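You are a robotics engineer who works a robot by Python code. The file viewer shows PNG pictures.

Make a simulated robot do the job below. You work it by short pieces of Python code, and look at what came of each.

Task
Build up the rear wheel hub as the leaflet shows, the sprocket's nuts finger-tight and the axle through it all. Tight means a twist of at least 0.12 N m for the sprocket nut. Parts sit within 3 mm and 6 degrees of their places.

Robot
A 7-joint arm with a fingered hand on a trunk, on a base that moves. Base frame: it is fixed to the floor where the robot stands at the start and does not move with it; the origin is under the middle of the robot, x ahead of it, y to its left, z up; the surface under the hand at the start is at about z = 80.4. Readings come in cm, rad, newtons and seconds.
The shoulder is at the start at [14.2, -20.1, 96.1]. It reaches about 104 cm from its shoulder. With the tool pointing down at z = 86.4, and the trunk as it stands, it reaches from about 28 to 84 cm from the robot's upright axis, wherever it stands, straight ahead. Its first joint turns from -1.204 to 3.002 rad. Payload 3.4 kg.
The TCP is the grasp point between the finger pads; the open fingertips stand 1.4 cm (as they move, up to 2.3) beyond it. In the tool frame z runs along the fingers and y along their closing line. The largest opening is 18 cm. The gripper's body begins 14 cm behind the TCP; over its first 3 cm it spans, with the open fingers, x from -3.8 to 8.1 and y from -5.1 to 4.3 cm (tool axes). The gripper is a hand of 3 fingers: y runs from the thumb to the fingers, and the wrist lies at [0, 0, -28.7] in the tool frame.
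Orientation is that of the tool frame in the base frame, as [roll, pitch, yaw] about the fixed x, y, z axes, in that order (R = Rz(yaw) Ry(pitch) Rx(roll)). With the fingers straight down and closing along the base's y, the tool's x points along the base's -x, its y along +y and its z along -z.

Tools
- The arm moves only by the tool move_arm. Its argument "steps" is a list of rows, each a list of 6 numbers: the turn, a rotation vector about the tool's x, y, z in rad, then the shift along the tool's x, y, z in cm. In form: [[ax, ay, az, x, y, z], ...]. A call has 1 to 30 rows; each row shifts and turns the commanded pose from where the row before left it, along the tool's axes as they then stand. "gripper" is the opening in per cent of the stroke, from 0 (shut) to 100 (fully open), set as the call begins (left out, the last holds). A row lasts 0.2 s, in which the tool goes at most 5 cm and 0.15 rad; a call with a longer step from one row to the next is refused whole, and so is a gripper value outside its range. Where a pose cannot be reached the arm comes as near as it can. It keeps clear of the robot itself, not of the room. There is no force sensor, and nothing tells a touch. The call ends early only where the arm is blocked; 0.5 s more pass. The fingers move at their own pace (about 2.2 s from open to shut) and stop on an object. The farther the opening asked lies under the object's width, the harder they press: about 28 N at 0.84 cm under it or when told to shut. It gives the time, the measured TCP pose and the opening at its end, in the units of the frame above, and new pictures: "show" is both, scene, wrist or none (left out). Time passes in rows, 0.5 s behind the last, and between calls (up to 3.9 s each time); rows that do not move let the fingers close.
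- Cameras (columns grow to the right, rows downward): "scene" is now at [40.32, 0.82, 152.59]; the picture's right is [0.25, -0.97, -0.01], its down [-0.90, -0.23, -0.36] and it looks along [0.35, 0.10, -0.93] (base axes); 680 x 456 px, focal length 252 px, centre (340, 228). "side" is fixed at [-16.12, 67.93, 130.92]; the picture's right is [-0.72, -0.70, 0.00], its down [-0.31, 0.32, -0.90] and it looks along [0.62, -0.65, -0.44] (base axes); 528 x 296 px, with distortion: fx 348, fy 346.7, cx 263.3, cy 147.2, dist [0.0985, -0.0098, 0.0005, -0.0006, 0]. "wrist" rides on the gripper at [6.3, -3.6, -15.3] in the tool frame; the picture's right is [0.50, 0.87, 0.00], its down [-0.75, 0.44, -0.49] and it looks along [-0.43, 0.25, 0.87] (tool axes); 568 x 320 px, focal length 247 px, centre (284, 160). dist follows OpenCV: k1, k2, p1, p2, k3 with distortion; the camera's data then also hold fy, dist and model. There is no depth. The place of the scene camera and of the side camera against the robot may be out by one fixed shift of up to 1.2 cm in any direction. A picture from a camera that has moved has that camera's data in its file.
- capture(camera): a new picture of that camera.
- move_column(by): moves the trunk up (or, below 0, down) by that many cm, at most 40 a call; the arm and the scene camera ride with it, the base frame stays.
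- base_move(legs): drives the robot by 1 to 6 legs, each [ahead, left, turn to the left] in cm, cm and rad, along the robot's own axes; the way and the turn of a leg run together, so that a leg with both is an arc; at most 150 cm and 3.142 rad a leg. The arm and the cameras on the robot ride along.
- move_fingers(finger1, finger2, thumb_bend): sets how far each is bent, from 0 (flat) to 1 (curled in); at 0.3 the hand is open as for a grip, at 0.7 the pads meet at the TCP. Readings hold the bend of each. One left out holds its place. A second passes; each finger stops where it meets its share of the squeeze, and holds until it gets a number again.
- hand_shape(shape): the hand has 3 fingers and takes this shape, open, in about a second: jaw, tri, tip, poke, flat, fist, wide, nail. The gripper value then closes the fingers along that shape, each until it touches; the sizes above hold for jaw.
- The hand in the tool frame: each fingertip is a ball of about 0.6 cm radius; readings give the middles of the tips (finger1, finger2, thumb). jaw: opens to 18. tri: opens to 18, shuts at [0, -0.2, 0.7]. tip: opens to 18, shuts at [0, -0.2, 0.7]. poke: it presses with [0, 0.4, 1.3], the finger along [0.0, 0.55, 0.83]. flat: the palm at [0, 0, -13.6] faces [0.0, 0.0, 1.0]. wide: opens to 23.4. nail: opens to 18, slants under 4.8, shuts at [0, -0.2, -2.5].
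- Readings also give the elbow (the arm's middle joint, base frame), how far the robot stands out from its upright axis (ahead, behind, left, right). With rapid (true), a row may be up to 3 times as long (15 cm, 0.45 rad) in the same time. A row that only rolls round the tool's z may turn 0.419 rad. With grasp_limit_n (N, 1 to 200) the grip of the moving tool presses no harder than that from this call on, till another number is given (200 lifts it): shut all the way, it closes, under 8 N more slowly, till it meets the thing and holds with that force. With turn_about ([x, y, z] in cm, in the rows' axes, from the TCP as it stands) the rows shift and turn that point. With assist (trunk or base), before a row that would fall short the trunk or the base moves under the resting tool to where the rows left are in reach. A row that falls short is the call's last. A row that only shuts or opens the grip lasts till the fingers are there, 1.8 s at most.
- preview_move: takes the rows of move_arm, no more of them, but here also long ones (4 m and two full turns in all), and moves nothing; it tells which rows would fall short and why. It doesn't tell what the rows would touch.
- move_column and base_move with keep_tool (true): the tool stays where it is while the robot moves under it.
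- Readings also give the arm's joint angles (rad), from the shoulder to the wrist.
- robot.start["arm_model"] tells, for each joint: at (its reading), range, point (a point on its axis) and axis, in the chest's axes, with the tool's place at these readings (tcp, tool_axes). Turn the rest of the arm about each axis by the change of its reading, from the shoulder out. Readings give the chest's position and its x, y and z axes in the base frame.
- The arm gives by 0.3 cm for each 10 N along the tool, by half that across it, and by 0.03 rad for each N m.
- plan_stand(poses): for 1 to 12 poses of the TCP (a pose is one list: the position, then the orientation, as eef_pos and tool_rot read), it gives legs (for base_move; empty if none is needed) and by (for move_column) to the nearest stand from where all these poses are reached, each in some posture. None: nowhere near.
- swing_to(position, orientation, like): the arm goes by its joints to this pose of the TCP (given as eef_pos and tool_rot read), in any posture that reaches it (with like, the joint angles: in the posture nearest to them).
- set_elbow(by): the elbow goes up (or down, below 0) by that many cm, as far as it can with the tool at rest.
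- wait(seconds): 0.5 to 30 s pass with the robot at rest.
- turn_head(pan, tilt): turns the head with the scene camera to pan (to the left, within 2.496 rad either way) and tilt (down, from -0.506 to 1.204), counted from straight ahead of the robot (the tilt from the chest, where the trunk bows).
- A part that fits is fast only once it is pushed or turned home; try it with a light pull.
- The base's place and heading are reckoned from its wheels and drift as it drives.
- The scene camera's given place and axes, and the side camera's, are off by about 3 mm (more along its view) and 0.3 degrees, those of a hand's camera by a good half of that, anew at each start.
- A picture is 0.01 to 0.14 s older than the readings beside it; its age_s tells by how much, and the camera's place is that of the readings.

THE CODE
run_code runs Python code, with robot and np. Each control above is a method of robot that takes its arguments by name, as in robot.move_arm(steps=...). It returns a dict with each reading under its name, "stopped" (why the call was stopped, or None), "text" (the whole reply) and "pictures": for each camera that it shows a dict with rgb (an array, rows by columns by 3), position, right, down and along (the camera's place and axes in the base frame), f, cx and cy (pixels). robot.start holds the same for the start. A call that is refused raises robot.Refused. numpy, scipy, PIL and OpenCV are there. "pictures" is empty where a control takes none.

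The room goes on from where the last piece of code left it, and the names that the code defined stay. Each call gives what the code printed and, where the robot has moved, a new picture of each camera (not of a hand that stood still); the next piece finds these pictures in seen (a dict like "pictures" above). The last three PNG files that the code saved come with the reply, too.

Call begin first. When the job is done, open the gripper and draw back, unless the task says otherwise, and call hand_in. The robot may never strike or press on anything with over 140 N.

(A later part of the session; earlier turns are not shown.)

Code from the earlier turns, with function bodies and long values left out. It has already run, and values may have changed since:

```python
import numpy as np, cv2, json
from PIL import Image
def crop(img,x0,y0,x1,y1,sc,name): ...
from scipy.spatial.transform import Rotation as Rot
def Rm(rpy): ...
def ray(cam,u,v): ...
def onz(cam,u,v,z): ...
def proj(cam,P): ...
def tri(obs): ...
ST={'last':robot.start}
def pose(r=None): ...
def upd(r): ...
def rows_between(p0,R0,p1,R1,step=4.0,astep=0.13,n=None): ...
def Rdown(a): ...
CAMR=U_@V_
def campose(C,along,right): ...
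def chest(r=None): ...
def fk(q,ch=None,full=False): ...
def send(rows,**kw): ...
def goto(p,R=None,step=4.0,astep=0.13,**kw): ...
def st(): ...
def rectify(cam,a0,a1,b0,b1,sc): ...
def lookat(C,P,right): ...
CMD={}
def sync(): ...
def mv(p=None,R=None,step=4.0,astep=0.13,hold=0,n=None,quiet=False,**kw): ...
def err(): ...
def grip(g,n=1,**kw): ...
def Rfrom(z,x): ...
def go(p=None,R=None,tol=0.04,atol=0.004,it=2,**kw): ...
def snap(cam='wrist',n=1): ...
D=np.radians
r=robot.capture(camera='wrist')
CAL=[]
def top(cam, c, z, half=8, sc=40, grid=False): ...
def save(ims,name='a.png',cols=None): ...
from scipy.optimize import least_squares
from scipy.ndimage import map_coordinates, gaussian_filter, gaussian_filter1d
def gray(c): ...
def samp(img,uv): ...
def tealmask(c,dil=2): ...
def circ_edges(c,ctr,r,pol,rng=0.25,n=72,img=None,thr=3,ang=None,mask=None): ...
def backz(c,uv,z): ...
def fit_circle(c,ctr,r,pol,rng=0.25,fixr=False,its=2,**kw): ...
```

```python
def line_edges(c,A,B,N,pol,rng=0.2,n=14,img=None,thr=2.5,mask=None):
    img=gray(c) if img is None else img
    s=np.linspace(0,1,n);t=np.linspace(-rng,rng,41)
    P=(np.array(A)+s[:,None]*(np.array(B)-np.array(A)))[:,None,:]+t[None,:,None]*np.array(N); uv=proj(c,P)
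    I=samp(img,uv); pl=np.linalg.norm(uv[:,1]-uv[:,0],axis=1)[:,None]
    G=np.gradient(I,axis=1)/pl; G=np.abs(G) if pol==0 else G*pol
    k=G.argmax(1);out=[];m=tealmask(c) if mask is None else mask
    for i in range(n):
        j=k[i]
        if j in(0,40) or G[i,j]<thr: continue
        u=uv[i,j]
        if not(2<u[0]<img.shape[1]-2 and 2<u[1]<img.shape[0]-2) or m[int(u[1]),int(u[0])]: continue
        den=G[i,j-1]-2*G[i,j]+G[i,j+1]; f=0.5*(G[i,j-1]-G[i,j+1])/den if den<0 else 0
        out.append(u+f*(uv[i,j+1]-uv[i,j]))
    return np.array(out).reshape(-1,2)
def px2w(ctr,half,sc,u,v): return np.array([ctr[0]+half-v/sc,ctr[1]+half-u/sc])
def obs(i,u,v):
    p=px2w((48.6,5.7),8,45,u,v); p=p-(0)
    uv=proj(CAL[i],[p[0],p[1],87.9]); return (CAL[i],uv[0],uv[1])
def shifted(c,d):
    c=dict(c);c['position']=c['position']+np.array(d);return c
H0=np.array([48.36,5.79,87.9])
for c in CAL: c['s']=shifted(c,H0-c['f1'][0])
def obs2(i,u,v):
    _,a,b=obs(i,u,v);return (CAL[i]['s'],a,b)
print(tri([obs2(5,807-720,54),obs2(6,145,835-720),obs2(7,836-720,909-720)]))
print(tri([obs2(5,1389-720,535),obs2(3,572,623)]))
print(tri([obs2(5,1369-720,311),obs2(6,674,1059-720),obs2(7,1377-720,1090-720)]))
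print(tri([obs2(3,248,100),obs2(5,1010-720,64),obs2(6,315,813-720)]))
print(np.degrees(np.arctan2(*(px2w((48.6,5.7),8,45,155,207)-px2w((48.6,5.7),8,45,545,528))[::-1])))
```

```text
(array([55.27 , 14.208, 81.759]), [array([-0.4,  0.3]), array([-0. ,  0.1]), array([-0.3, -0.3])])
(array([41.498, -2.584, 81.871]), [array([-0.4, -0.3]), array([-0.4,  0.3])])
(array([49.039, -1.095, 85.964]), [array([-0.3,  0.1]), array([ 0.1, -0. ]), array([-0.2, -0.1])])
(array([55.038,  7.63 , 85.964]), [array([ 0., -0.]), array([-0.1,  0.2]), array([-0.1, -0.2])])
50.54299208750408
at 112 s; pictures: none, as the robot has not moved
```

```python
def blob(c,P,rad,pol,thr=12):
    uv=proj(c,P)
    if not(8<uv[0]<560 and 8<uv[1]<312): return None
    t=np.linspace(-rad,rad,21);X,Y=np.meshgrid(t,t);rr=np.hypot(X,Y)
    P=np.array(P,float);g=gray(c);m=tealmask(c)
    for it in range(3):
        Q=P+np.stack([X,Y,0*X],-1);u=proj(c,Q);I=samp(g,u)*pol
        if m[np.clip(u[...,1].astype(int),0,319),np.clip(u[...,0].astype(int),0,567)].any(): return None
        ring=I[(rr>rad*0.8)&(rr<=rad)];bg=np.median(ring);pk=I[rr<rad*0.5].max()
        if pk-bg<thr or ring.max()-bg>0.6*(pk-bg): 
            if it==2 or pk-bg<thr: return None
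        W=np.clip((I-bg)/(pk-bg)-0.3,0,0.4)*(rr<rad*0.85)
        P=P+np.array([(W*X).sum(),(W*Y).sum(),0])/W.sum()
    return proj(c,P)
def hub_feats(c,H=H0,yaw=D(5.5)):
    F={}
    F['bo']=circ_edges(c,H,2.58,-1,0.15);F['bi']=circ_edges(c,H,1.865,1,0.15);F['ri']=circ_edges(c,H,5.72,1,0.15)
    for k in range(4):
        a=yaw+D(45+90*k);d=np.array([np.cos(a),np.sin(a),0]);nn=np.array([-d[1],d[0],0])
        for sg in(1,-1):
            F['rib',k,sg]=line_edges(c,H+d*2.9+nn*0.2*sg,H+d*5.4+nn*0.2*sg,nn*sg,-1,0.15)
        b=blob(c,np.r_[(H+d*10.86)[:2],81.8],1.05,1,25)
        if b is not None:F['bolt',k]=b
    for k in range(20):
        a=yaw+D(18*k);b=blob(c,[H[0]+6.92*np.cos(a),H[1]+6.92*np.sin(a),85.96],0.36,-1,25)
        if b is not None:F['hole',k]=b
    return F
def camR(c): 
    M=np.stack([c['right'],c['down'],c['along']],1);U,_,V=np.linalg.svd(M);return U@V
def mkcam(p,R,c=None,f=246.8):
    d=dict(c or {});d.update(position=p,right=R[:,0],down=R[:,1],along=R[:,2],f=f,cx=284.,cy=160.);return d
def hub_res(c,F,g):
    H=np.array([g[0],g[1],g[2]]);yaw=g[3];out=[]
    sc=c['f']/np.linalg.norm(H-c['position'])
    for k,v in F.items():
        if k in('bo','bi','ri'):
            if len(v): out.append(0.5*sc*(np.linalg.norm(backz(c,v,H[2]+(g[12] if k=='ri' else 0))[:,:2]-H[:2],axis=1)-g[{'bo':4,'bi':5,'ri':6}[k]]))
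        elif k[0]=='rib':
            a=yaw+D(45+90*k[1]);nn=np.array([-np.sin(a),np.cos(a)])
            if len(v): out.append(0.5*sc*((backz(c,v,H[2]+g[13])[:,:2]-H[:2])@nn-k[2]*g[7]))
        elif k[0]=='bolt':
            a=yaw+D(45+90*k[1]);out.append(proj(c,[H[0]+g[8]*np.cos(a),H[1]+g[8]*np.sin(a),H[2]-g[9]])-v)
        else:
            a=yaw+D(18*k[1]);out.append(proj(c,[H[0]+g[10]*np.cos(a),H[1]+g[10]*np.sin(a),H[2]-g[11]])-v)
    return np.concatenate(out)
for c in CAL: c['F']=hub_feats(c['s']);print(sum(k[0]=='bolt' for k in c['F']),sum(k[0]=='hole' for k in c['F']),end=' | ')
g0=np.r_[H0,D(5.5),2.58,1.865,5.72,0.2,10.86,6.1,6.92,1.94,0,0]
def ba(CALs):
    def f(x):
        g=x[:14];m=x[14:20];out=[]
        for i,c in enumerate(CALs):
            d=x[20+6*i:26+6*i];R=camR(c)
            p=c['position']+c['tR']@m[:3]+d[:3];Rc=Rot.from_rotvec(d[3:]).as_matrix()@Rot.from_rotvec(c['tR']@m[3:]).as_matrix()@R
            out.append(np.arcsinh(hub_res(mkcam(p,Rc),c['F'],g)/0.15));out.append(d[:3]/0.07);out.append(d[3:]/0.002)
        out.append(m[:3]/0.2);out.append(m[3:]/0.003)
        return np.concatenate(out)
    return least_squares(f,np.r_[g0,np.zeros(6+6*len(CALs))],x_scale='jac')
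s=ba(CAL);G=s.x[:14];print('\n',G,np.degrees(G[3]),'\nmount',s.x[14:20]);print(s.x[20:].reshape(-1,6))
cov=np.linalg.inv(s.jac.T@s.jac);print(np.sqrt(np.diag(cov))[:26])
```

```text
3 6 | 3 6 | 3 3 | 3 3 | 2 4 | 2 5 | 3 3 | 2 4 | 3 6 | 3 5 | 
 [48.342  5.801 87.805  0.097  2.586  1.872  5.735  0.248 10.866  6.006  6.926  1.844  0.017  0.049] 5.550651623344435 
mount [-0.156  0.059  0.011  0.003 -0.001 -0.   ]
[[ 0.017 -0.02   0.042  0.    -0.001 -0.001]
 [-0.002 -0.094  0.039 -0.001  0.     0.   ]
 [ 0.022  0.018 -0.033 -0.    -0.001  0.   ]
 [-0.029  0.085 -0.016 -0.002  0.     0.   ]
 [-0.04   0.046  0.027 -0.001 -0.001  0.   ]
 [-0.012 -0.053 -0.064 -0.001 -0.001  0.   ]
 [-0.006  0.036 -0.01  -0.001 -0.002  0.001]
 [-0.043 -0.076  0.046 -0.001 -0.    -0.001]
 [ 0.104  0.01  -0.048 -0.001 -0.001  0.   ]
 [-0.01   0.048  0.015  0.    -0.001  0.001]]
[0.025 0.025 0.228 0.003 0.011 0.008 0.024 0.001 0.046 0.041 0.029 0.027 0.008 0.006 0.041 0.037 0.2   0.001 0.001 0.003 0.043 0.044 0.038 0.001 0.001 0.001]
at 112 s; pictures: none, as the robot has not moved
```

```python
MNT=s.x[14:20].copy()
# nominal mount, averaged
CAMt=np.mean([c['tR'].T@(c['position']-c['tp']) for c in CAL],0);print(CAMt)
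CAMR=Rot.from_matrix([c['tR'].T@camR(c) for c in CAL]).mean().as_matrix();print(CAMR)
CAMt=np.array([6.28,-3.63,-15.32])
CT=CAMt+MNT[:3]; CR=Rot.from_rotvec(MNT[3:]).as_matrix()@CAMR
def cam_of(p,R,c=None): return mkcam(p+R@CT,R@CR,c)
def tool_of(c):
    R=camR(c)@CR.T; return c['position']-R@CT,R
def fixcam(c):
    R=camR(c)@CAMR.T; return cam_of(c['position']-R@CAMt,R,c)
def locate(c,rot_sig=0.003):
    c0=fixcam(c)
    f1=fit_circle(c0,G[:3],G[4],-1,0.4,fixr=True,its=3); c1=shifted(c0,G[:3]-f1[0])
    F=hub_feats(c1,G[:3],G[3]);R=camR(c1)
    def f(d):
        return np.concatenate([np.arcsinh(hub_res(mkcam(c1['position']+d[:3],Rot.from_rotvec(d[3:]).as_matrix()@R),F,G)/0.15),d[:3]/0.3,d[3:]/rot_sig])
    d=least_squares(f,np.zeros(6),x_scale='jac').x
    return mkcam(c1['position']+d[:3],Rot.from_rotvec(d[3:]).as_matrix()@R,c)
def rv(Ra,Rb): return Rot.from_matrix(Ra@Rb.T).as_rotvec()*1000
def report(tag=''):
    c=snap();pt,Rt=tool_of(locate(c));pc,Rc=tool_of(fixcam(c));p,R=pose()
    print(tag,'true-cmd',pt-CMD['p'],rv(Rt,CMD['R']).round(1),'| read-true',p-pt,rv(R,Rt).round(1),'| cam-true',pc-pt,rv(Rc,Rt).round(1))
    return c
base=np.array([48.34,5.8,92.])
mv(base,Rdown(D(135)),hold=2);report('0')
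for d in [(0,0,0),(0.05,0,0),(0.1,0,0),(0.2,0,0),(0.1,0,0),(0,0,0),(0,0.1,0),(0,0.2,0),(0,0,0),(0,0,2),(0,0,0),(0,0,-1),(0,0,-2),(1,1,0),(0,0,0)]:
    mv(base+d,hold=2,quiet=True);report(str(d))
for a in (165,195,135,105,135):
    mv(base,Rdown(D(a)),hold=2,quiet=True);report(str(a))
```

```text
[  6.256  -3.648 -15.339]
[[ 0.5   -0.754 -0.426]
 [ 0.866  0.435  0.246]
 [-0.    -0.492  0.871]]
0 true-cmd [-0.029  0.032 -0.052] [ 2.8 -0.7 -4.6] | read-true [0.029 0.048 0.002] [-1.   1.7  0. ] | cam-true [0.015 0.093 0.105] [0.5 1.7 0.3]
(0, 0, 0) true-cmd [-0.004 -0.003 -0.046] [ 3.6 -0.3 -6.3] | read-true [ 0.034  0.053 -0.004] [-1.8  1.3  1.7] | cam-true [0.02  0.095 0.101] [0.1 1.5 0.5]
(0.05, 0, 0) true-cmd [-0.053 -0.003 -0.039] [ 3.3 -0.8 -6.4] | read-true [ 0.033  0.043 -0.011] [-1.4  1.8 -0.2] | cam-true [-0.009 -0.085 -0.083] [-0.8  1.2  0.6]
(0.1, 0, 0) true-cmd [-0.028 -0.006 -0.045] [ 3.2 -1.1 -6.6] | read-true [0.058 0.026 0.135] [-1.3  2.1 -0. ] | cam-true [0.119 0.026 0.058] [ 0.2  0.7 -0. ]
(0.2, 0, 0) true-cmd [-0.048 -0.006 -0.04 ] [ 3.2 -1.2 -6.7] | read-true [ 0.098  0.046 -0.04 ] [-1.3  2.2  0.1] | cam-true [ 0.069  0.088 -0.074] [-1.3  0.2 -0.3]
(0.1, 0, 0) true-cmd [ 0.046 -0.001 -0.044] [ 3.2 -1.4 -6.5] | read-true [ 0.094  0.041 -0.036] [-1.4  2.4 -0.1] | cam-true [ 0.066  0.08  -0.07 ] [-1.3  0.2 -0.2]
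(0, 0, 0) true-cmd [ 0.02   0.036 -0.018] [ 3.9 -0.4 -6.5] | read-true [ 0.08  -0.026  0.048] [-2.   1.4  1.9] | cam-true [-0.068  0.011  0.035] [0.2 0.3 2. ]
(0, 0.1, 0) true-cmd [-0.04   0.012  0.073] [ 2.6 -1.3 -6.3] | read-true [ 0.    -0.032  0.017] [-0.8  2.3 -0.3] | cam-true [-0.118  0.118 -0.075] [-0.7  3.3  1.1]
(0, 0.2, 0) true-cmd [ 0.018  0.007 -0.021] [ 3.  -2.  -6.5] | read-true [ 0.052 -0.017 -0.089] [-1.2  3.  -0.1] | cam-true [-0.008  0.066 -0.052] [1.2 0.4 0.2]
(0, 0, 0) true-cmd [-0.048 -0.029 -0.03 ] [ 3.9 -1.3 -6.3] | read-true [ 0.088  0.089 -0.02 ] [-2.1  2.3  1.7] | cam-true [ 0.03   0.07  -0.019] [ 0.6  0.2 -0.5]
(0, 0, 2) true-cmd [-0.009  0.051  0.076] [ 3.2 -2.2 -7.1] | read-true [-0.021 -0.031  0.074] [0.1 1.7 0.5] | cam-true [-0.063  0.055 -0.097] [-0.   1.3  0.7]
(0, 0, 0) true-cmd [-0.055 -0.007  0.137] [ 3.  -1.6 -6.1] | read-true [ 0.105 -0.003  0.023] [-1.1  2.6  1.5] | cam-true [ 0.054 -0.006 -0.121] [-1.2  2.1 -0.6]
(0, 0, -1) true-cmd [-0.055 -0.011  0.128] [ 3.8 -0.4 -6.9] | read-true [ 0.105  0.031 -0.008] [-1.9  1.4  0.3] | cam-true [0.023 0.097 0.122] [-0.3  0.9 -0.2]
(0, 0, -2) true-cmd [-0.107 -0.029  0.124] [ 3.  -1.6 -6.4] | read-true [ 0.007 -0.051 -0.004] [-1.2  2.6 -0.2] | cam-true [-0.099 -0.012 -0.111] [ 0.9  1.  -0.1]
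(1, 1, 0) true-cmd [-0.193 -0.002  0.16 ] [ 3.8 -0.8 -7.3] | read-true [ 0.113  0.092 -0.13 ] [-2.   1.8  0.7] | cam-true [ 0.042  0.14  -0.014] [0.1 0.6 0.9]
(0, 0, 0) true-cmd [-0.083  0.07   0.12 ] [ 4.5 -2.3 -5.7] | read-true [ 0.173 -0.03  -0.01 ] [-1.2  1.9  1.1] | cam-true [ 0.002  0.007 -0.041] [-0.9  1.3  0.2]
165 true-cmd [ 0.004 -0.011  0.021] [ 4.6 -4.6 -3.9] | read-true [ 0.116 -0.029 -0.141] [-2.4  3.   0.7] | cam-true [-0.037  0.06  -0.037] [-2.3  1.4  0.4]
195 true-cmd [ 0.021 -0.044 -0.047] [ 1.  -8.4 -3. ] | read-true [ 0.189 -0.006 -0.103] [0.3 1.5 0.2] | cam-true [-0.009 -0.036 -0.132] [ 0.7  2.2 -0.2]
135 true-cmd [-0.055 -0.055  0.034] [ 6.5 -1.8 -2.4] | read-true [0.115 0.025 0.016] [ 2.4 -0.  -0.2] | cam-true [-0.064  0.066 -0.06 ] [-1.9  1.1 -1.4]
105 true-cmd [-0.047 -0.079 -0.057] [ 4.8 -1.2 -2.9] | read-true [ 0.107 -0.051  0.087] [-0.5  0.7 -0.1] | cam-true [ 0.095  0.119 -0.011] [ 0.8 -0.1  1.1]
135 true-cmd [ 0.027  0.077 -0.021] [ 4.1 -2.2 -4.1] | read-true [0.053 0.033 0.061] [-2.3 -1.   0.5] | cam-true [0.054 0.009 0.069] [0.2 0.8 0.3]
at 134 s; pictures: scene, wrist, side
```

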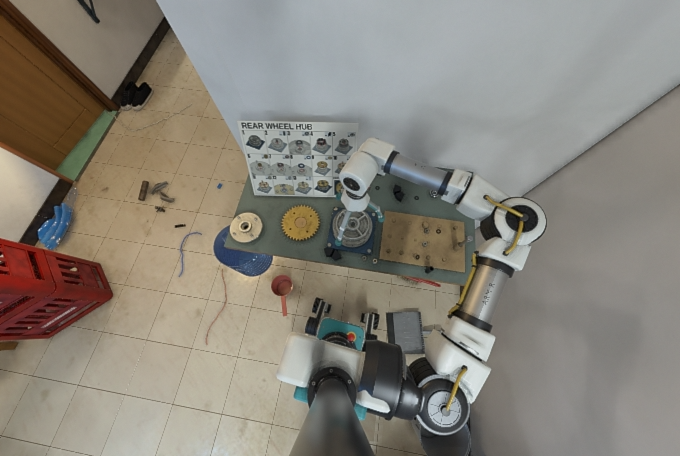

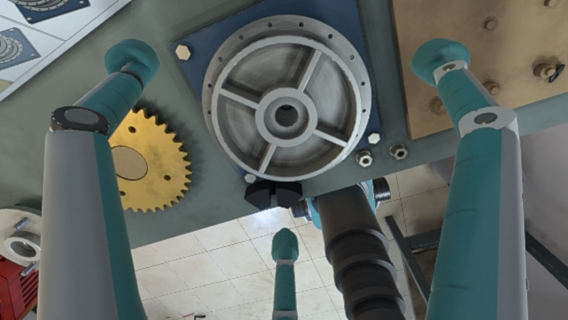

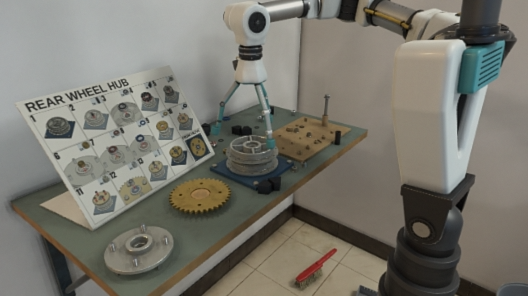

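```python
def fuse(c):
    """camera from the mean of the two noisy readings, with the calibrated mount"""
    c1=fixcam(c);p1,R1=tool_of(c1);p=(p1+c['tp'])/2;R=Rot.from_matrix([R1,c['tR']]).mean().as_matrix()
    return cam_of(p,R,c)
def look(n=2): return fuse(snap(n=n))
SV=[]
mv([48.3,5.8,99])
for p,a in [((48,-18,99),135),((46,-24,99),225),((50,-24,99),45),((64,-28,99),45),((68,-24,97),135),((70,-8,97),45)]:
    mv(p,Rdown(D(a)),hold=2);st();SV.append(look())
save([c['rgb'] for c in SV],cols=2)
```

```text
mv err [ 0.17  0.07 -0.09] [ 0.003 -0.002 -0.006]
mv err [ 0.08  0.03 -0.18] [ 0.003 -0.    -0.003]
t 137.1 pos [48.08, -17.97, 98.82] rot [-3.139, 0.002, -0.788] w 18.0 jaw q [2.086, 0.904, -1.716, 1.868, -1.297, 1.656, 0.176] trunk [-25.6, 28.7]
mv err [-0.06 -0.06 -0.22] [ 0.002 -0.004 -0.002]
t 140.4 pos [45.94, -24.06, 98.78] rot [3.14, -0.004, 0.783] w 18.0 jaw q [1.981, 1.075, -1.583, 1.93, -1.36, 1.747, -1.484] trunk [-25.1, 29.1]
t 146.2 pos [49.92, -24.11, 98.95] rot [3.139, 0.003, -2.362] w 18.0 jaw q [2.005, 1.007, -1.7, 1.792, -1.367, 1.679, 1.576] trunk [-25.6, 28.6]
t 147.8 pos [63.97, -28.0, 99.09] rot [3.141, 0.003, -2.36] w 18.0 jaw q [1.955, 0.808, -1.688, 1.253, -1.422, 1.703, 1.232] trunk [-26.2, 28.1]
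t 151.2 pos [67.99, -24.08, 97.01] rot [-3.141, 0.004, -0.791] w 18.0 jaw q [1.902, 0.668, -1.672, 1.1, -1.435, 1.677, -0.351] trunk [-26.2, 28.1]
mv err [ 0.16 -0.14  0.07] [ 0.005 -0.007 -0.003]
t 154.4 pos [70.16, -8.14, 97.07] rot [-3.14, 0.009, -2.359] w 18.0 jaw q [1.922, 0.351, -1.728, 0.944, -1.353, 1.628, 1.372] trunk [-26.2, 28.1]
at 154 s; pictures: scene, wrist, side, a.png
```

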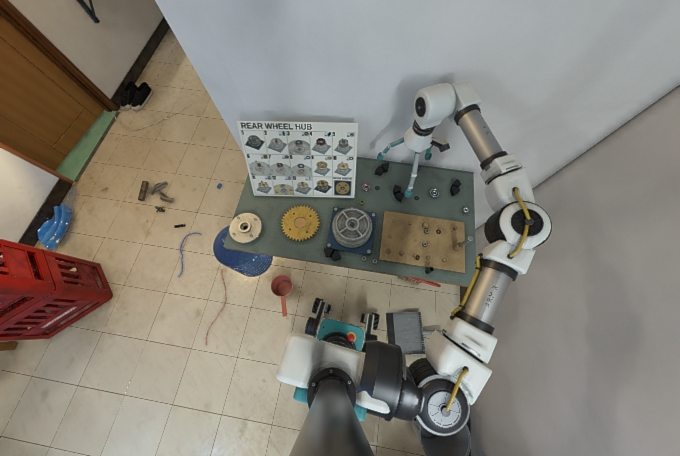

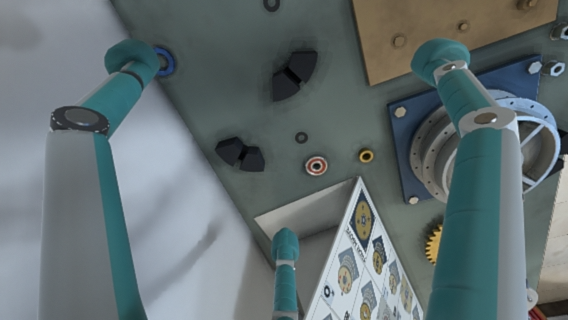

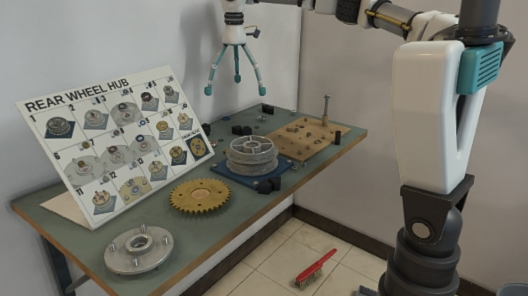

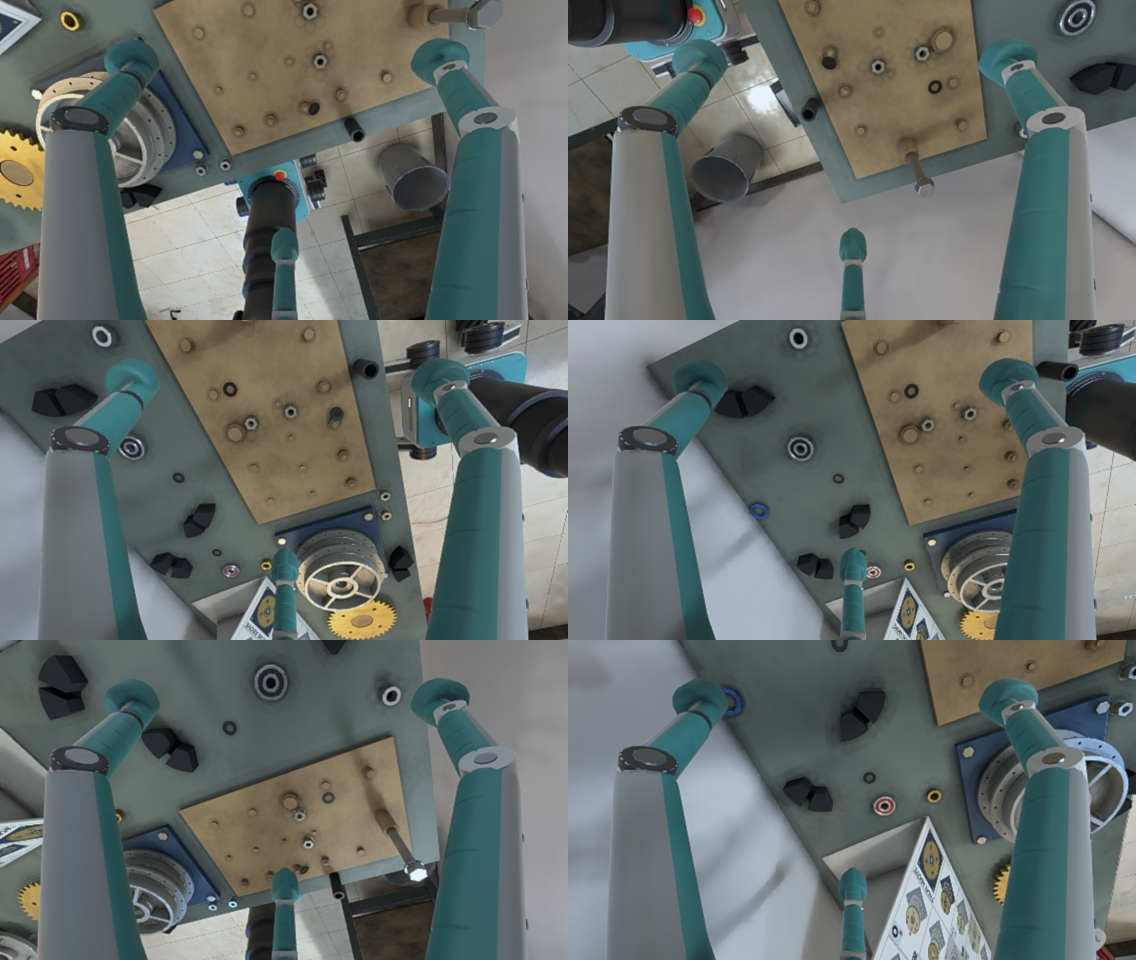

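```python
save([top(SV[i],(49.5,-24),81,11,32,True) for i in (0,1,2,3)],cols=2)
save([top(SV[i],(44,-21),81.5,3,80,False) for i in (0,1,2,3)]+[top(CAL[i],(44,-21),81.5,3,80,False) for i in (3,4)],'b.png',cols=3)
```

```text
at 154 s; pictures: a.png, b.png
```

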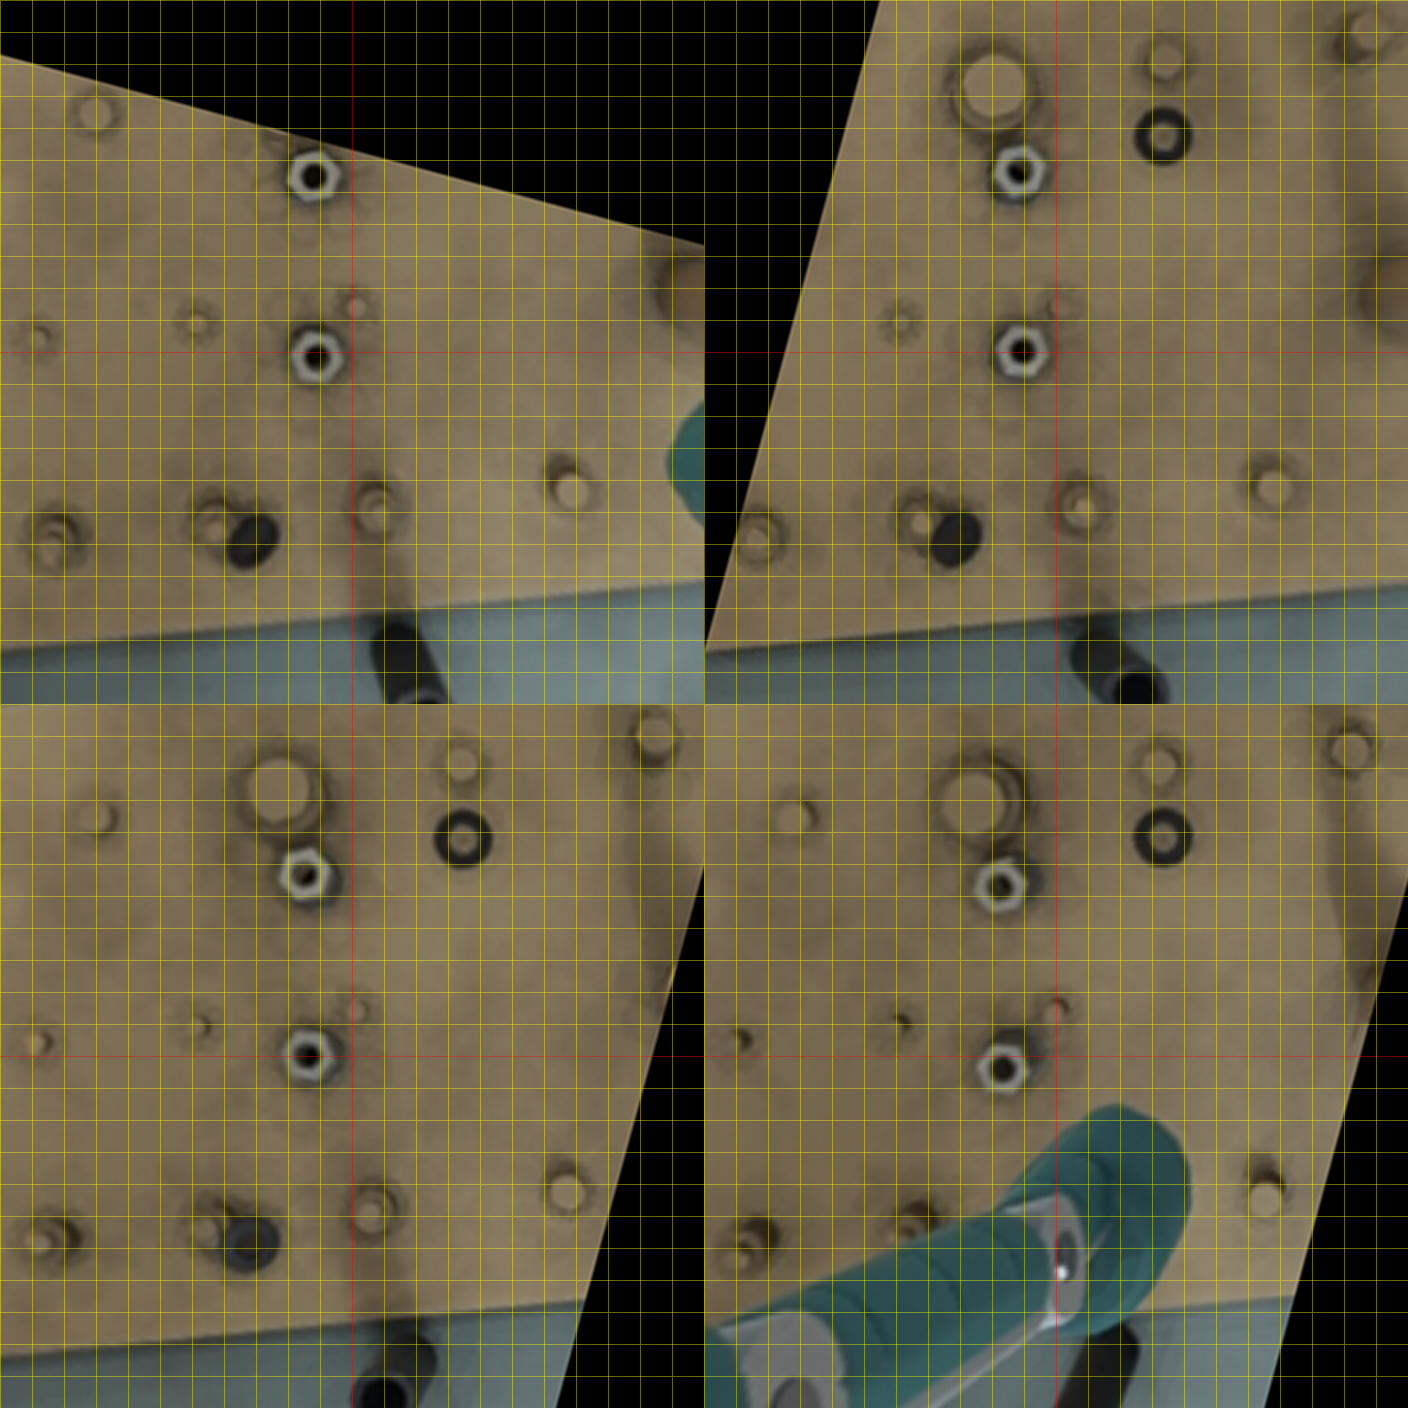

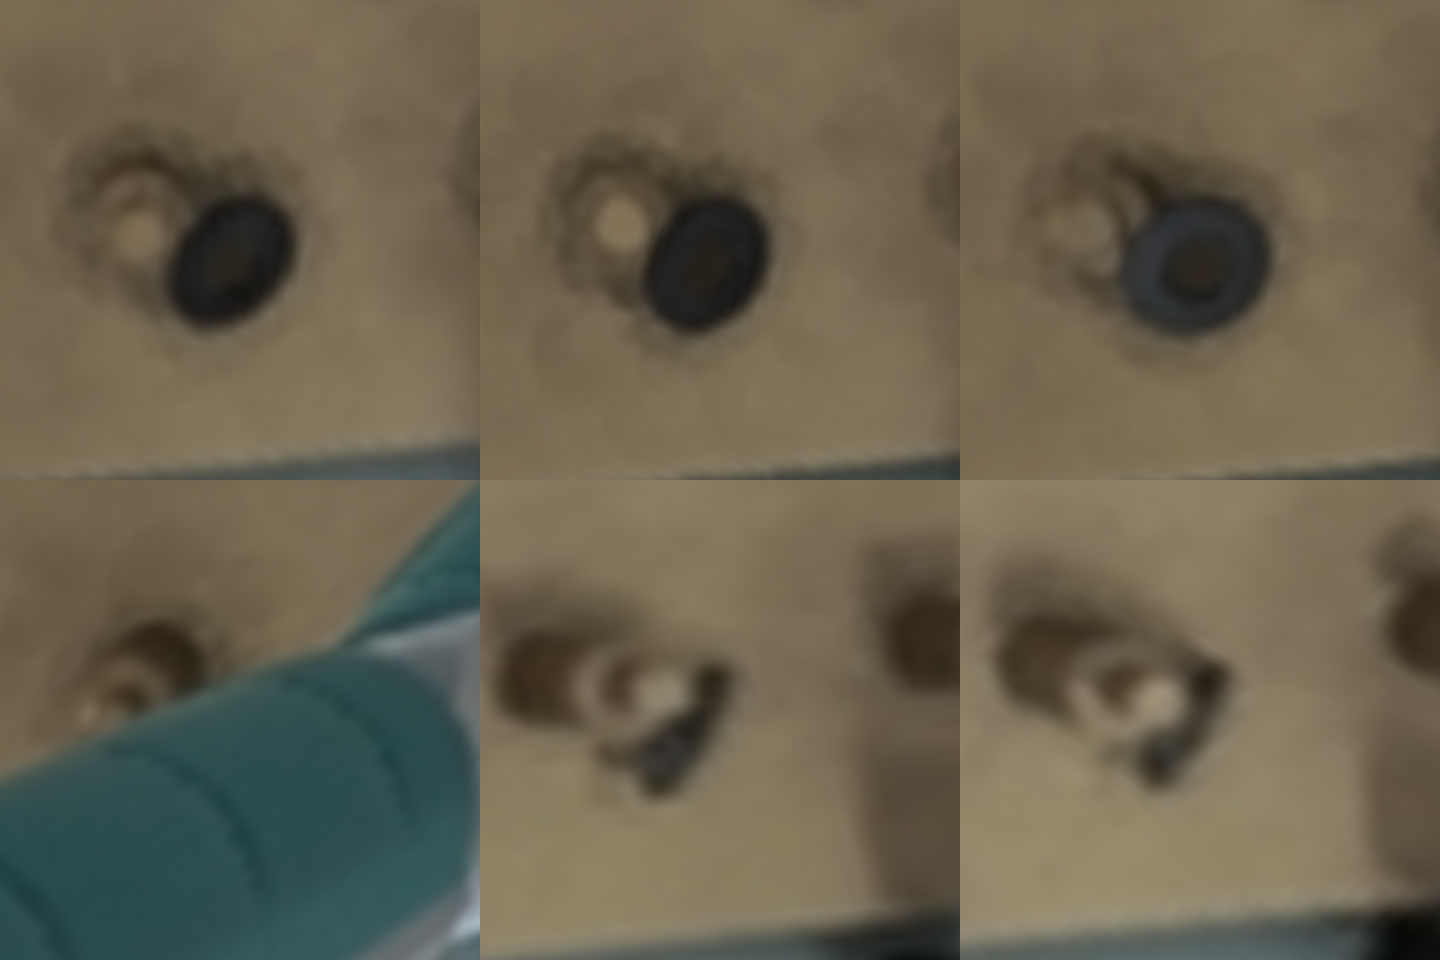

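```python
CALL=[locate(c) for c in CAL]
def mfit(cams,ctr,r,pol,rng=0.2,its=3,fixz=False,fixr=False,angf=None,imgf=None,thr=3,verbose=True):
    x=np.r_[ctr,r].astype(float)
    for it in range(its):
        E=[]
        for c in cams:
            kw={}
            if angf: kw['ang']=angf(c,x)
            if imgf: kw['img']=imgf(c)
            E.append(circ_edges(c,x[:3],x[3],pol,rng,thr=thr,**kw))
        def full(y):
            y=y.copy()
            if fixz:y[2]=x[2]
            if fixr:y[3]=x[3]
            return y
        def f(y):
            y=full(y);return np.concatenate([np.linalg.norm(backz(c,e,y[2])[:,:2]-y[:2],axis=1)-y[3] for c,e in zip(cams,E) if len(e)])
        s=least_squares(f,x,loss='cauchy',f_scale=0.03);x=full(s.x);rng=min(rng,0.15)
    if verbose: print(x,'n',[len(e) for e in E],'med',np.median(np.abs(s.fun)).round(3))
    return x
def facing(c,x,half=70,far=False,n=30):
    d=c['position'][:2]-x[:2];a=np.arctan2(d[1],d[0])+(np.pi if far else 0);return a+D(np.linspace(-half,half,n))
HUB=G[:3].copy()
mfit(CALL[3:8],HUB-[0,0,1.1],0.97,1)
def draw_circ(im,cam,c0,z0,half,sc,ctr,r,col=(255,0,0)):
    a=np.linspace(0,2*np.pi,90);P=np.array(ctr)+r*np.stack([np.cos(a),np.sin(a),0*a],-1)
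    Q=backz(cam,proj(cam,P),z0);pts=np.stack([(c0[1]+half-Q[:,1])*sc,(c0[0]+half-Q[:,0])*sc],-1)
    for p in pts[::2]: cv2.circle(im,(int(p[0]),int(p[1])),1,col,-1)
    return im
def gam(im,g=0.6): return (255*(im/255.)**g).astype(np.uint8)
save([gam(top(CALL[i],HUB,HUB[2],3,80,False)) for i in (3,4,5,6,7,0)],cols=3)
save([gam(top(SV[i],(39.5,-25.5),80.4,3,80,True)) for i in (0,1,2,3)],'b.png',cols=2)
```

```text
[48.343  5.799 87.041  0.988] n [72, 72, 72, 72, 72] med 0.011
at 154 s; pictures: a.png, b.png
```

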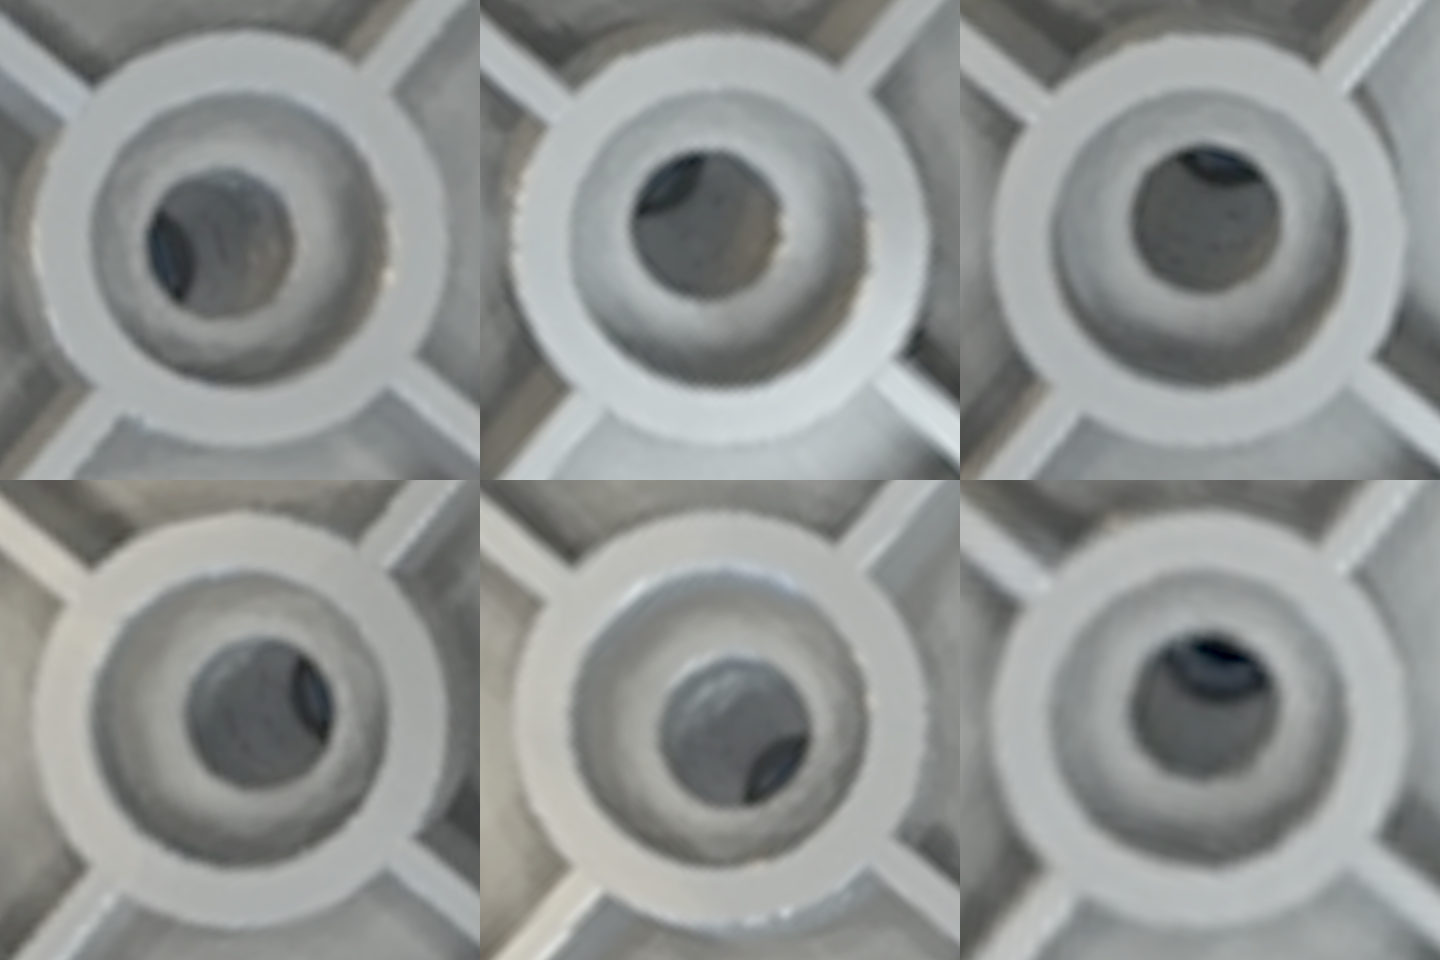

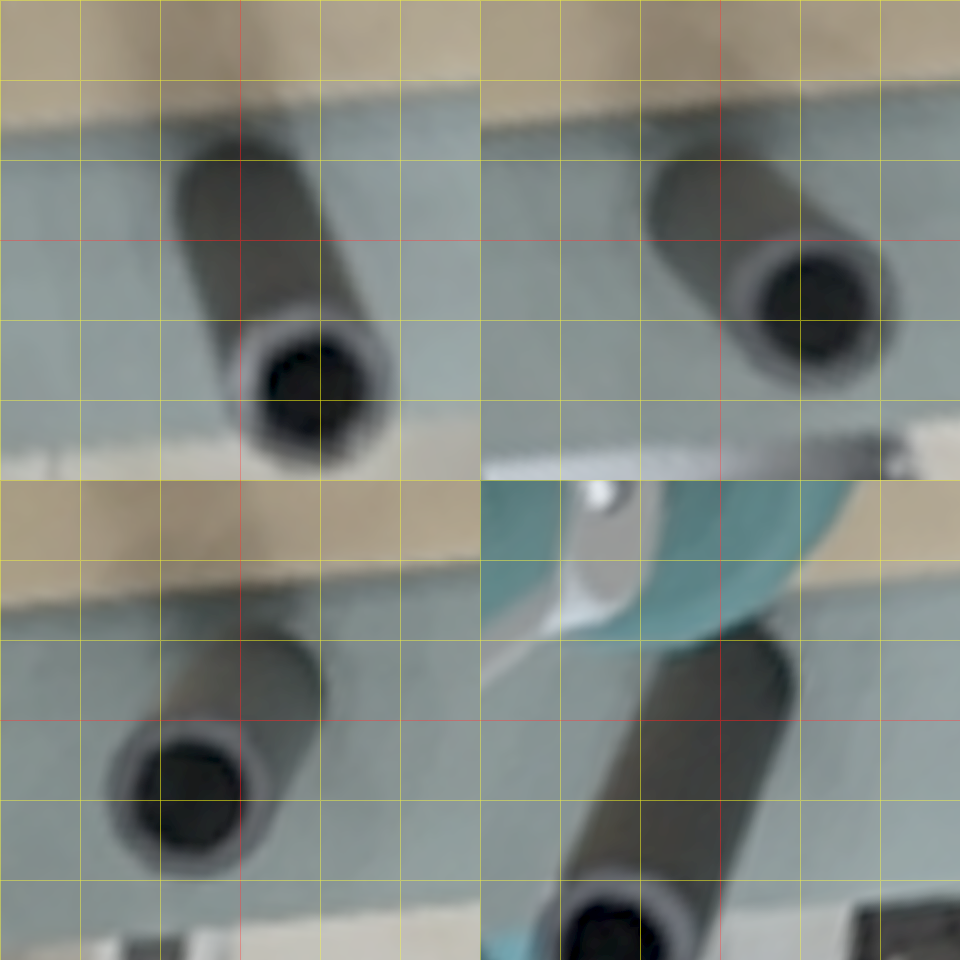

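```python
def o3(cam,ctr,z,half,sc,u,v):
    p=px2w(ctr,half,sc,u,v);uv=proj(cam,[p[0],p[1],z]);return (cam,uv[0],uv[1])
T,e=tri([o3(SV[0],(39.5,-25.5),80.4,3,80,314,388),o3(SV[1],(39.5,-25.5),80.4,3,80,815-480,308),o3(SV[2],(39.5,-25.5),80.4,3,80,190,795-480)]);print(T,e)
x=mfit(SV[:3],T,0.62,1)
mv([58,-18,99]);mv([41,-22,99],Rdown(D(75)))
TV=[]
mv([x[0],x[1],99],gripper=45.)
for a in (75,135,195):
    mv([x[0],x[1],87.5],Rdown(D(a)),hold=2);TV.append(look());st()
x=mfit(TV,x[:3],0.62,1);xo=mfit(TV,x[:3],0.9,1,fixz=True,angf=lambda c,x:facing(c,x,far=True))
xb=mfit(TV,[x[0],x[1],80.4],0.9,1,angf=lambda c,x:facing(c,x),fixr=True)
TUBE=x
save([gam(draw_circ(draw_circ(top(c,x,x[2],2.5,90,False),c,x,x[2],2.5,90,x[:3],x[3]),c,x,x[2],2.5,90,xb[:3],xb[3])) for c in TV])
```

```text
[ 39.695 -25.607  84.398] [array([-0.3,  0. ]), array([-0. ,  0.3]), array([-0.1, -0. ])]
[ 39.678 -25.608  84.415   0.638] n [55, 60, 72] med 0.014
mv err [ 0.11  0.11 -0.14] [ 0.    -0.005 -0.003]
mv err [0.15 0.13 0.06] [ 0.003 -0.003 -0.006]
mv err [ 0.182 -0.112 -0.13 ] [ 0.008 -0.001 -0.004]
mv err [ 0.292  0.178 -0.25 ] [ 0.    -0.004 -0.004]
t 159.8 pos [39.97, -25.43, 87.25] rot [-3.138, 0.001, -1.837] w 8.07 jaw q [1.915, 1.236, -1.775, 2.175, -1.515, 1.534, 1.199] trunk [-25.7, 28.5]
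mv err [ 0.062  0.028 -0.21 ] [ 0.004 -0.005 -0.003]
t 162.2 pos [39.74, -25.58, 87.29] rot [-3.135, -0.001, -0.788] w 8.08 jaw q [1.915, 1.244, -1.765, 2.178, -1.51, 1.539, 0.143] trunk [-25.7, 28.5]
mv err [ 0.062  0.018 -0.18 ] [ 0.006 -0.001 -0.006]
t 164.6 pos [39.74, -25.59, 87.32] rot [-3.136, -0.003, 0.256] w 8.08 jaw q [1.95, 1.244, -1.78, 2.18, -1.491, 1.548, -0.901] trunk [-25.2, 29.0]
[ 39.804 -25.495  84.586   0.652] n [62, 72, 72] med 0.028
[ 39.811 -25.5    84.586   0.934] n [30, 26, 30] med 0.022
[ 39.812 -25.49   80.041   0.9  ] n [30, 29, 29] med 0.024
at 165 s; pictures: scene, wrist, side, a.png
```

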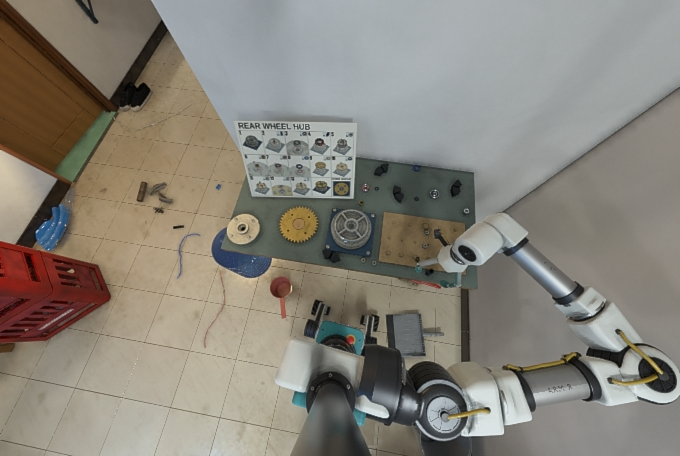

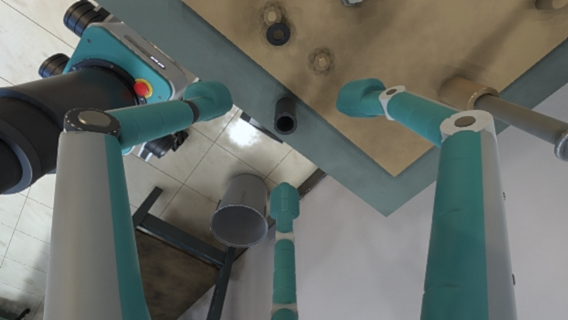

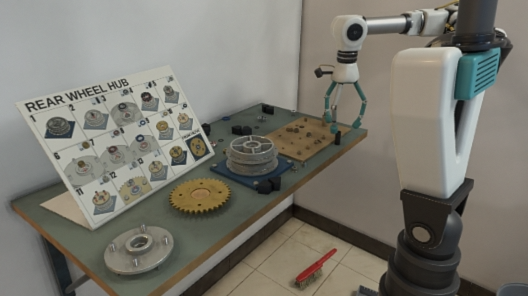

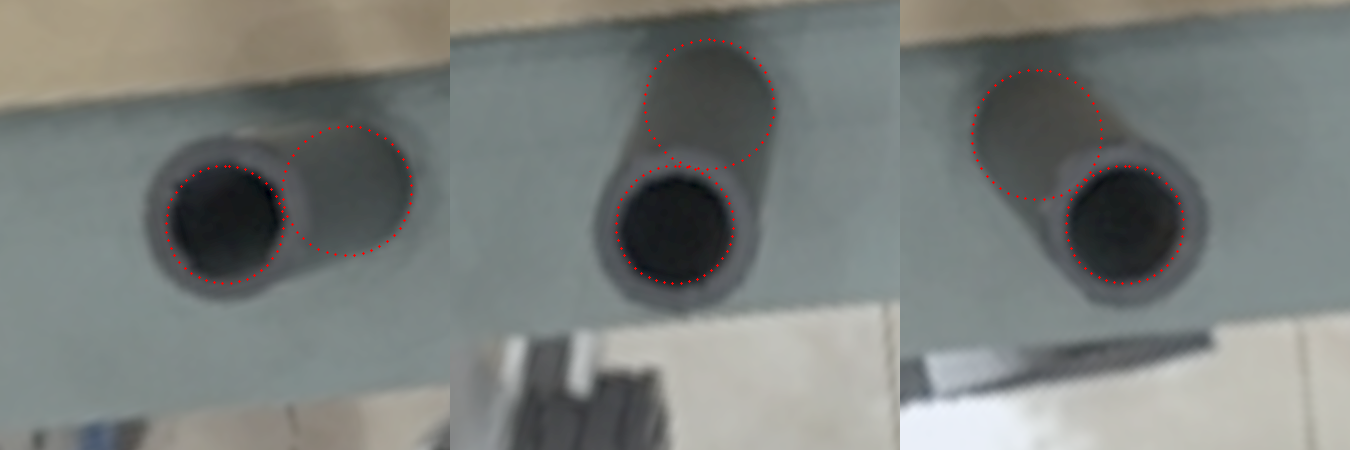

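```python
def rel(d,R=None,**kw):
    kw.setdefault('hold',2);kw.setdefault('quiet',True)
    return mv(CMD['p']+np.array(d,float),R,**kw)
def level(c=None):
    """remove the tilt that the readings show"""
    c=c or look(1);p,R=tool_of(c);er=Rot.from_matrix(R@CMD['R'].T).as_rotvec()
    want=CMD['R'];CMD['R']=Rot.from_rotvec(er).as_matrix()@want
    return want
c=look();Rw=level(c)
mv([TUBE[0]-0.05,TUBE[1]-0.03,86.2],Rdown(D(135)),gripper=25.,hold=3,quiet=True)
for i in range(3):
    c=look();p,R=tool_of(c);f=fit_circle(c,TUBE[:3],0.64,1,0.3,its=3)
    d=f[0]-p;print('tool',p,rv(R,Rdown(D(135))).round(1),'tube',f[0],f[1],'d',d)
    if i==0: rel([d[0],d[1],84.5-p[2]],step=0.8)
    elif np.linalg.norm(d[:2])>0.04: rel([d[0],d[1],0])
    else: break
save(gam(draw_circ(top(c,p,TUBE[2],4,90,True),c,p,TUBE[2],4,90,f[0],f[1])))
```

```text
tool [ 39.685 -25.438  86.147] [-2.2 -1.7  2.6] tube [ 39.704 -25.507  84.586] 0.6524418923443199 d [ 0.019 -0.069 -1.561]
tool [ 39.72  -25.532  84.507] [-2.7 -0.6  2.2] tube [ 39.73  -25.54   84.586] 0.6468757321785044 d [ 0.01  -0.008  0.079]
at 168 s; pictures: scene, wrist, side, a.png
```

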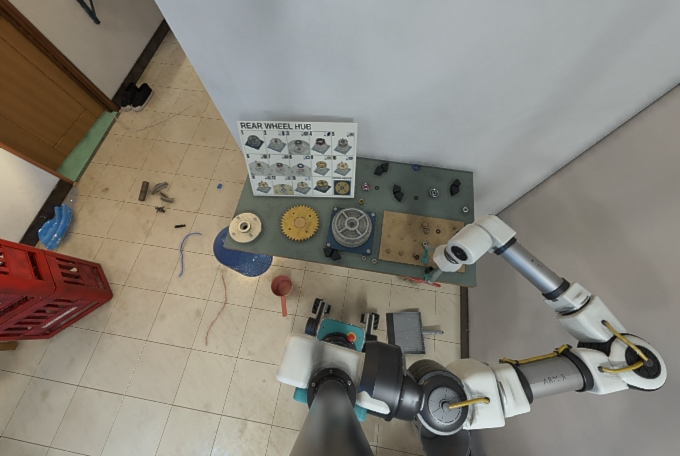

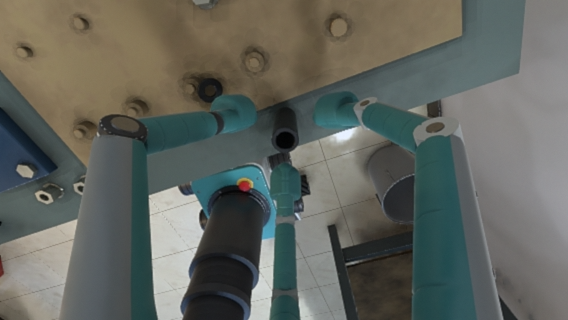

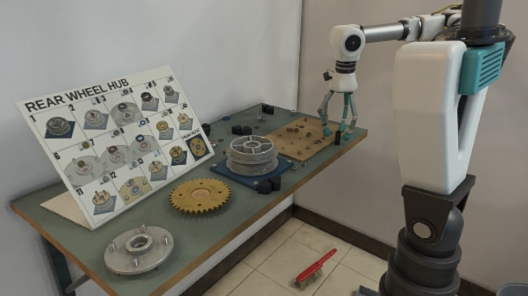

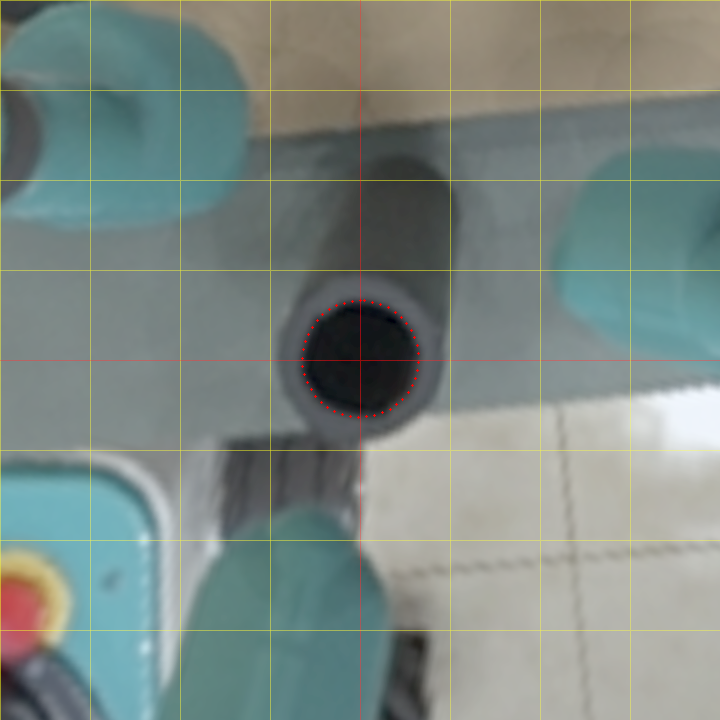

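```python
def intool(c,P):
    p,R=tool_of(c);return R.T@(np.array(P)-p)
def hs():
    r=ST['last'];print('w',r['width'],'bend',r['bend'],'tips',r['fingertips'])
c0=c
r=grip(0,n=1,grasp_limit_n=7);hs();r=upd(robot.wait(seconds=1));hs()
c=look();p,R=tool_of(c);f=fit_circle(c,[p[0],p[1],p[2]+0.08],0.64,1,0.3,its=3);print(intool(c,f[0]),f[1])
c1=c
rel([0,0,3],step=0.8);hs()
c=look();p,R=tool_of(c);f=fit_circle(c,[p[0],p[1],p[2]+0.08],0.64,1,0.3,its=3);print(intool(c,f[0]),f[1])
fb=fit_circle(c,[p[0],p[1],p[2]-4.1],0.9,1,0.3,its=3,fixr=True,ang=facing(c,p));print(intool(c,fb[0]))
save([gam(top(c_,tool_of(c_)[0],tool_of(c_)[0][2],3,90,True)) for c_ in (c1,c)])
```

```text
w 1.53 bend [0.67, 0.66, 0.67] tips [[1.22, 0.68, 0.65], [-1.36, 0.88, 0.68], [-0.05, -1.06, 0.72]]
w 1.62 bend [0.67, 0.66, 0.67] tips [[1.22, 0.68, 0.65], [-1.36, 0.88, 0.68], [-0.01, -1.02, 0.61]]
[-0.176  0.154 -0.08 ] 0.7710842395396003
w 1.62 bend [0.67, 0.66, 0.67] tips [[1.22, 0.68, 0.65], [-1.36, 0.88, 0.68], [-0.01, -1.02, 0.61]]
[-0.12   0.323 -0.08 ] 0.6520758805724169
[-0.01  -0.046  4.1  ]
at 172 s; pictures: scene, wrist, side, a.png
```

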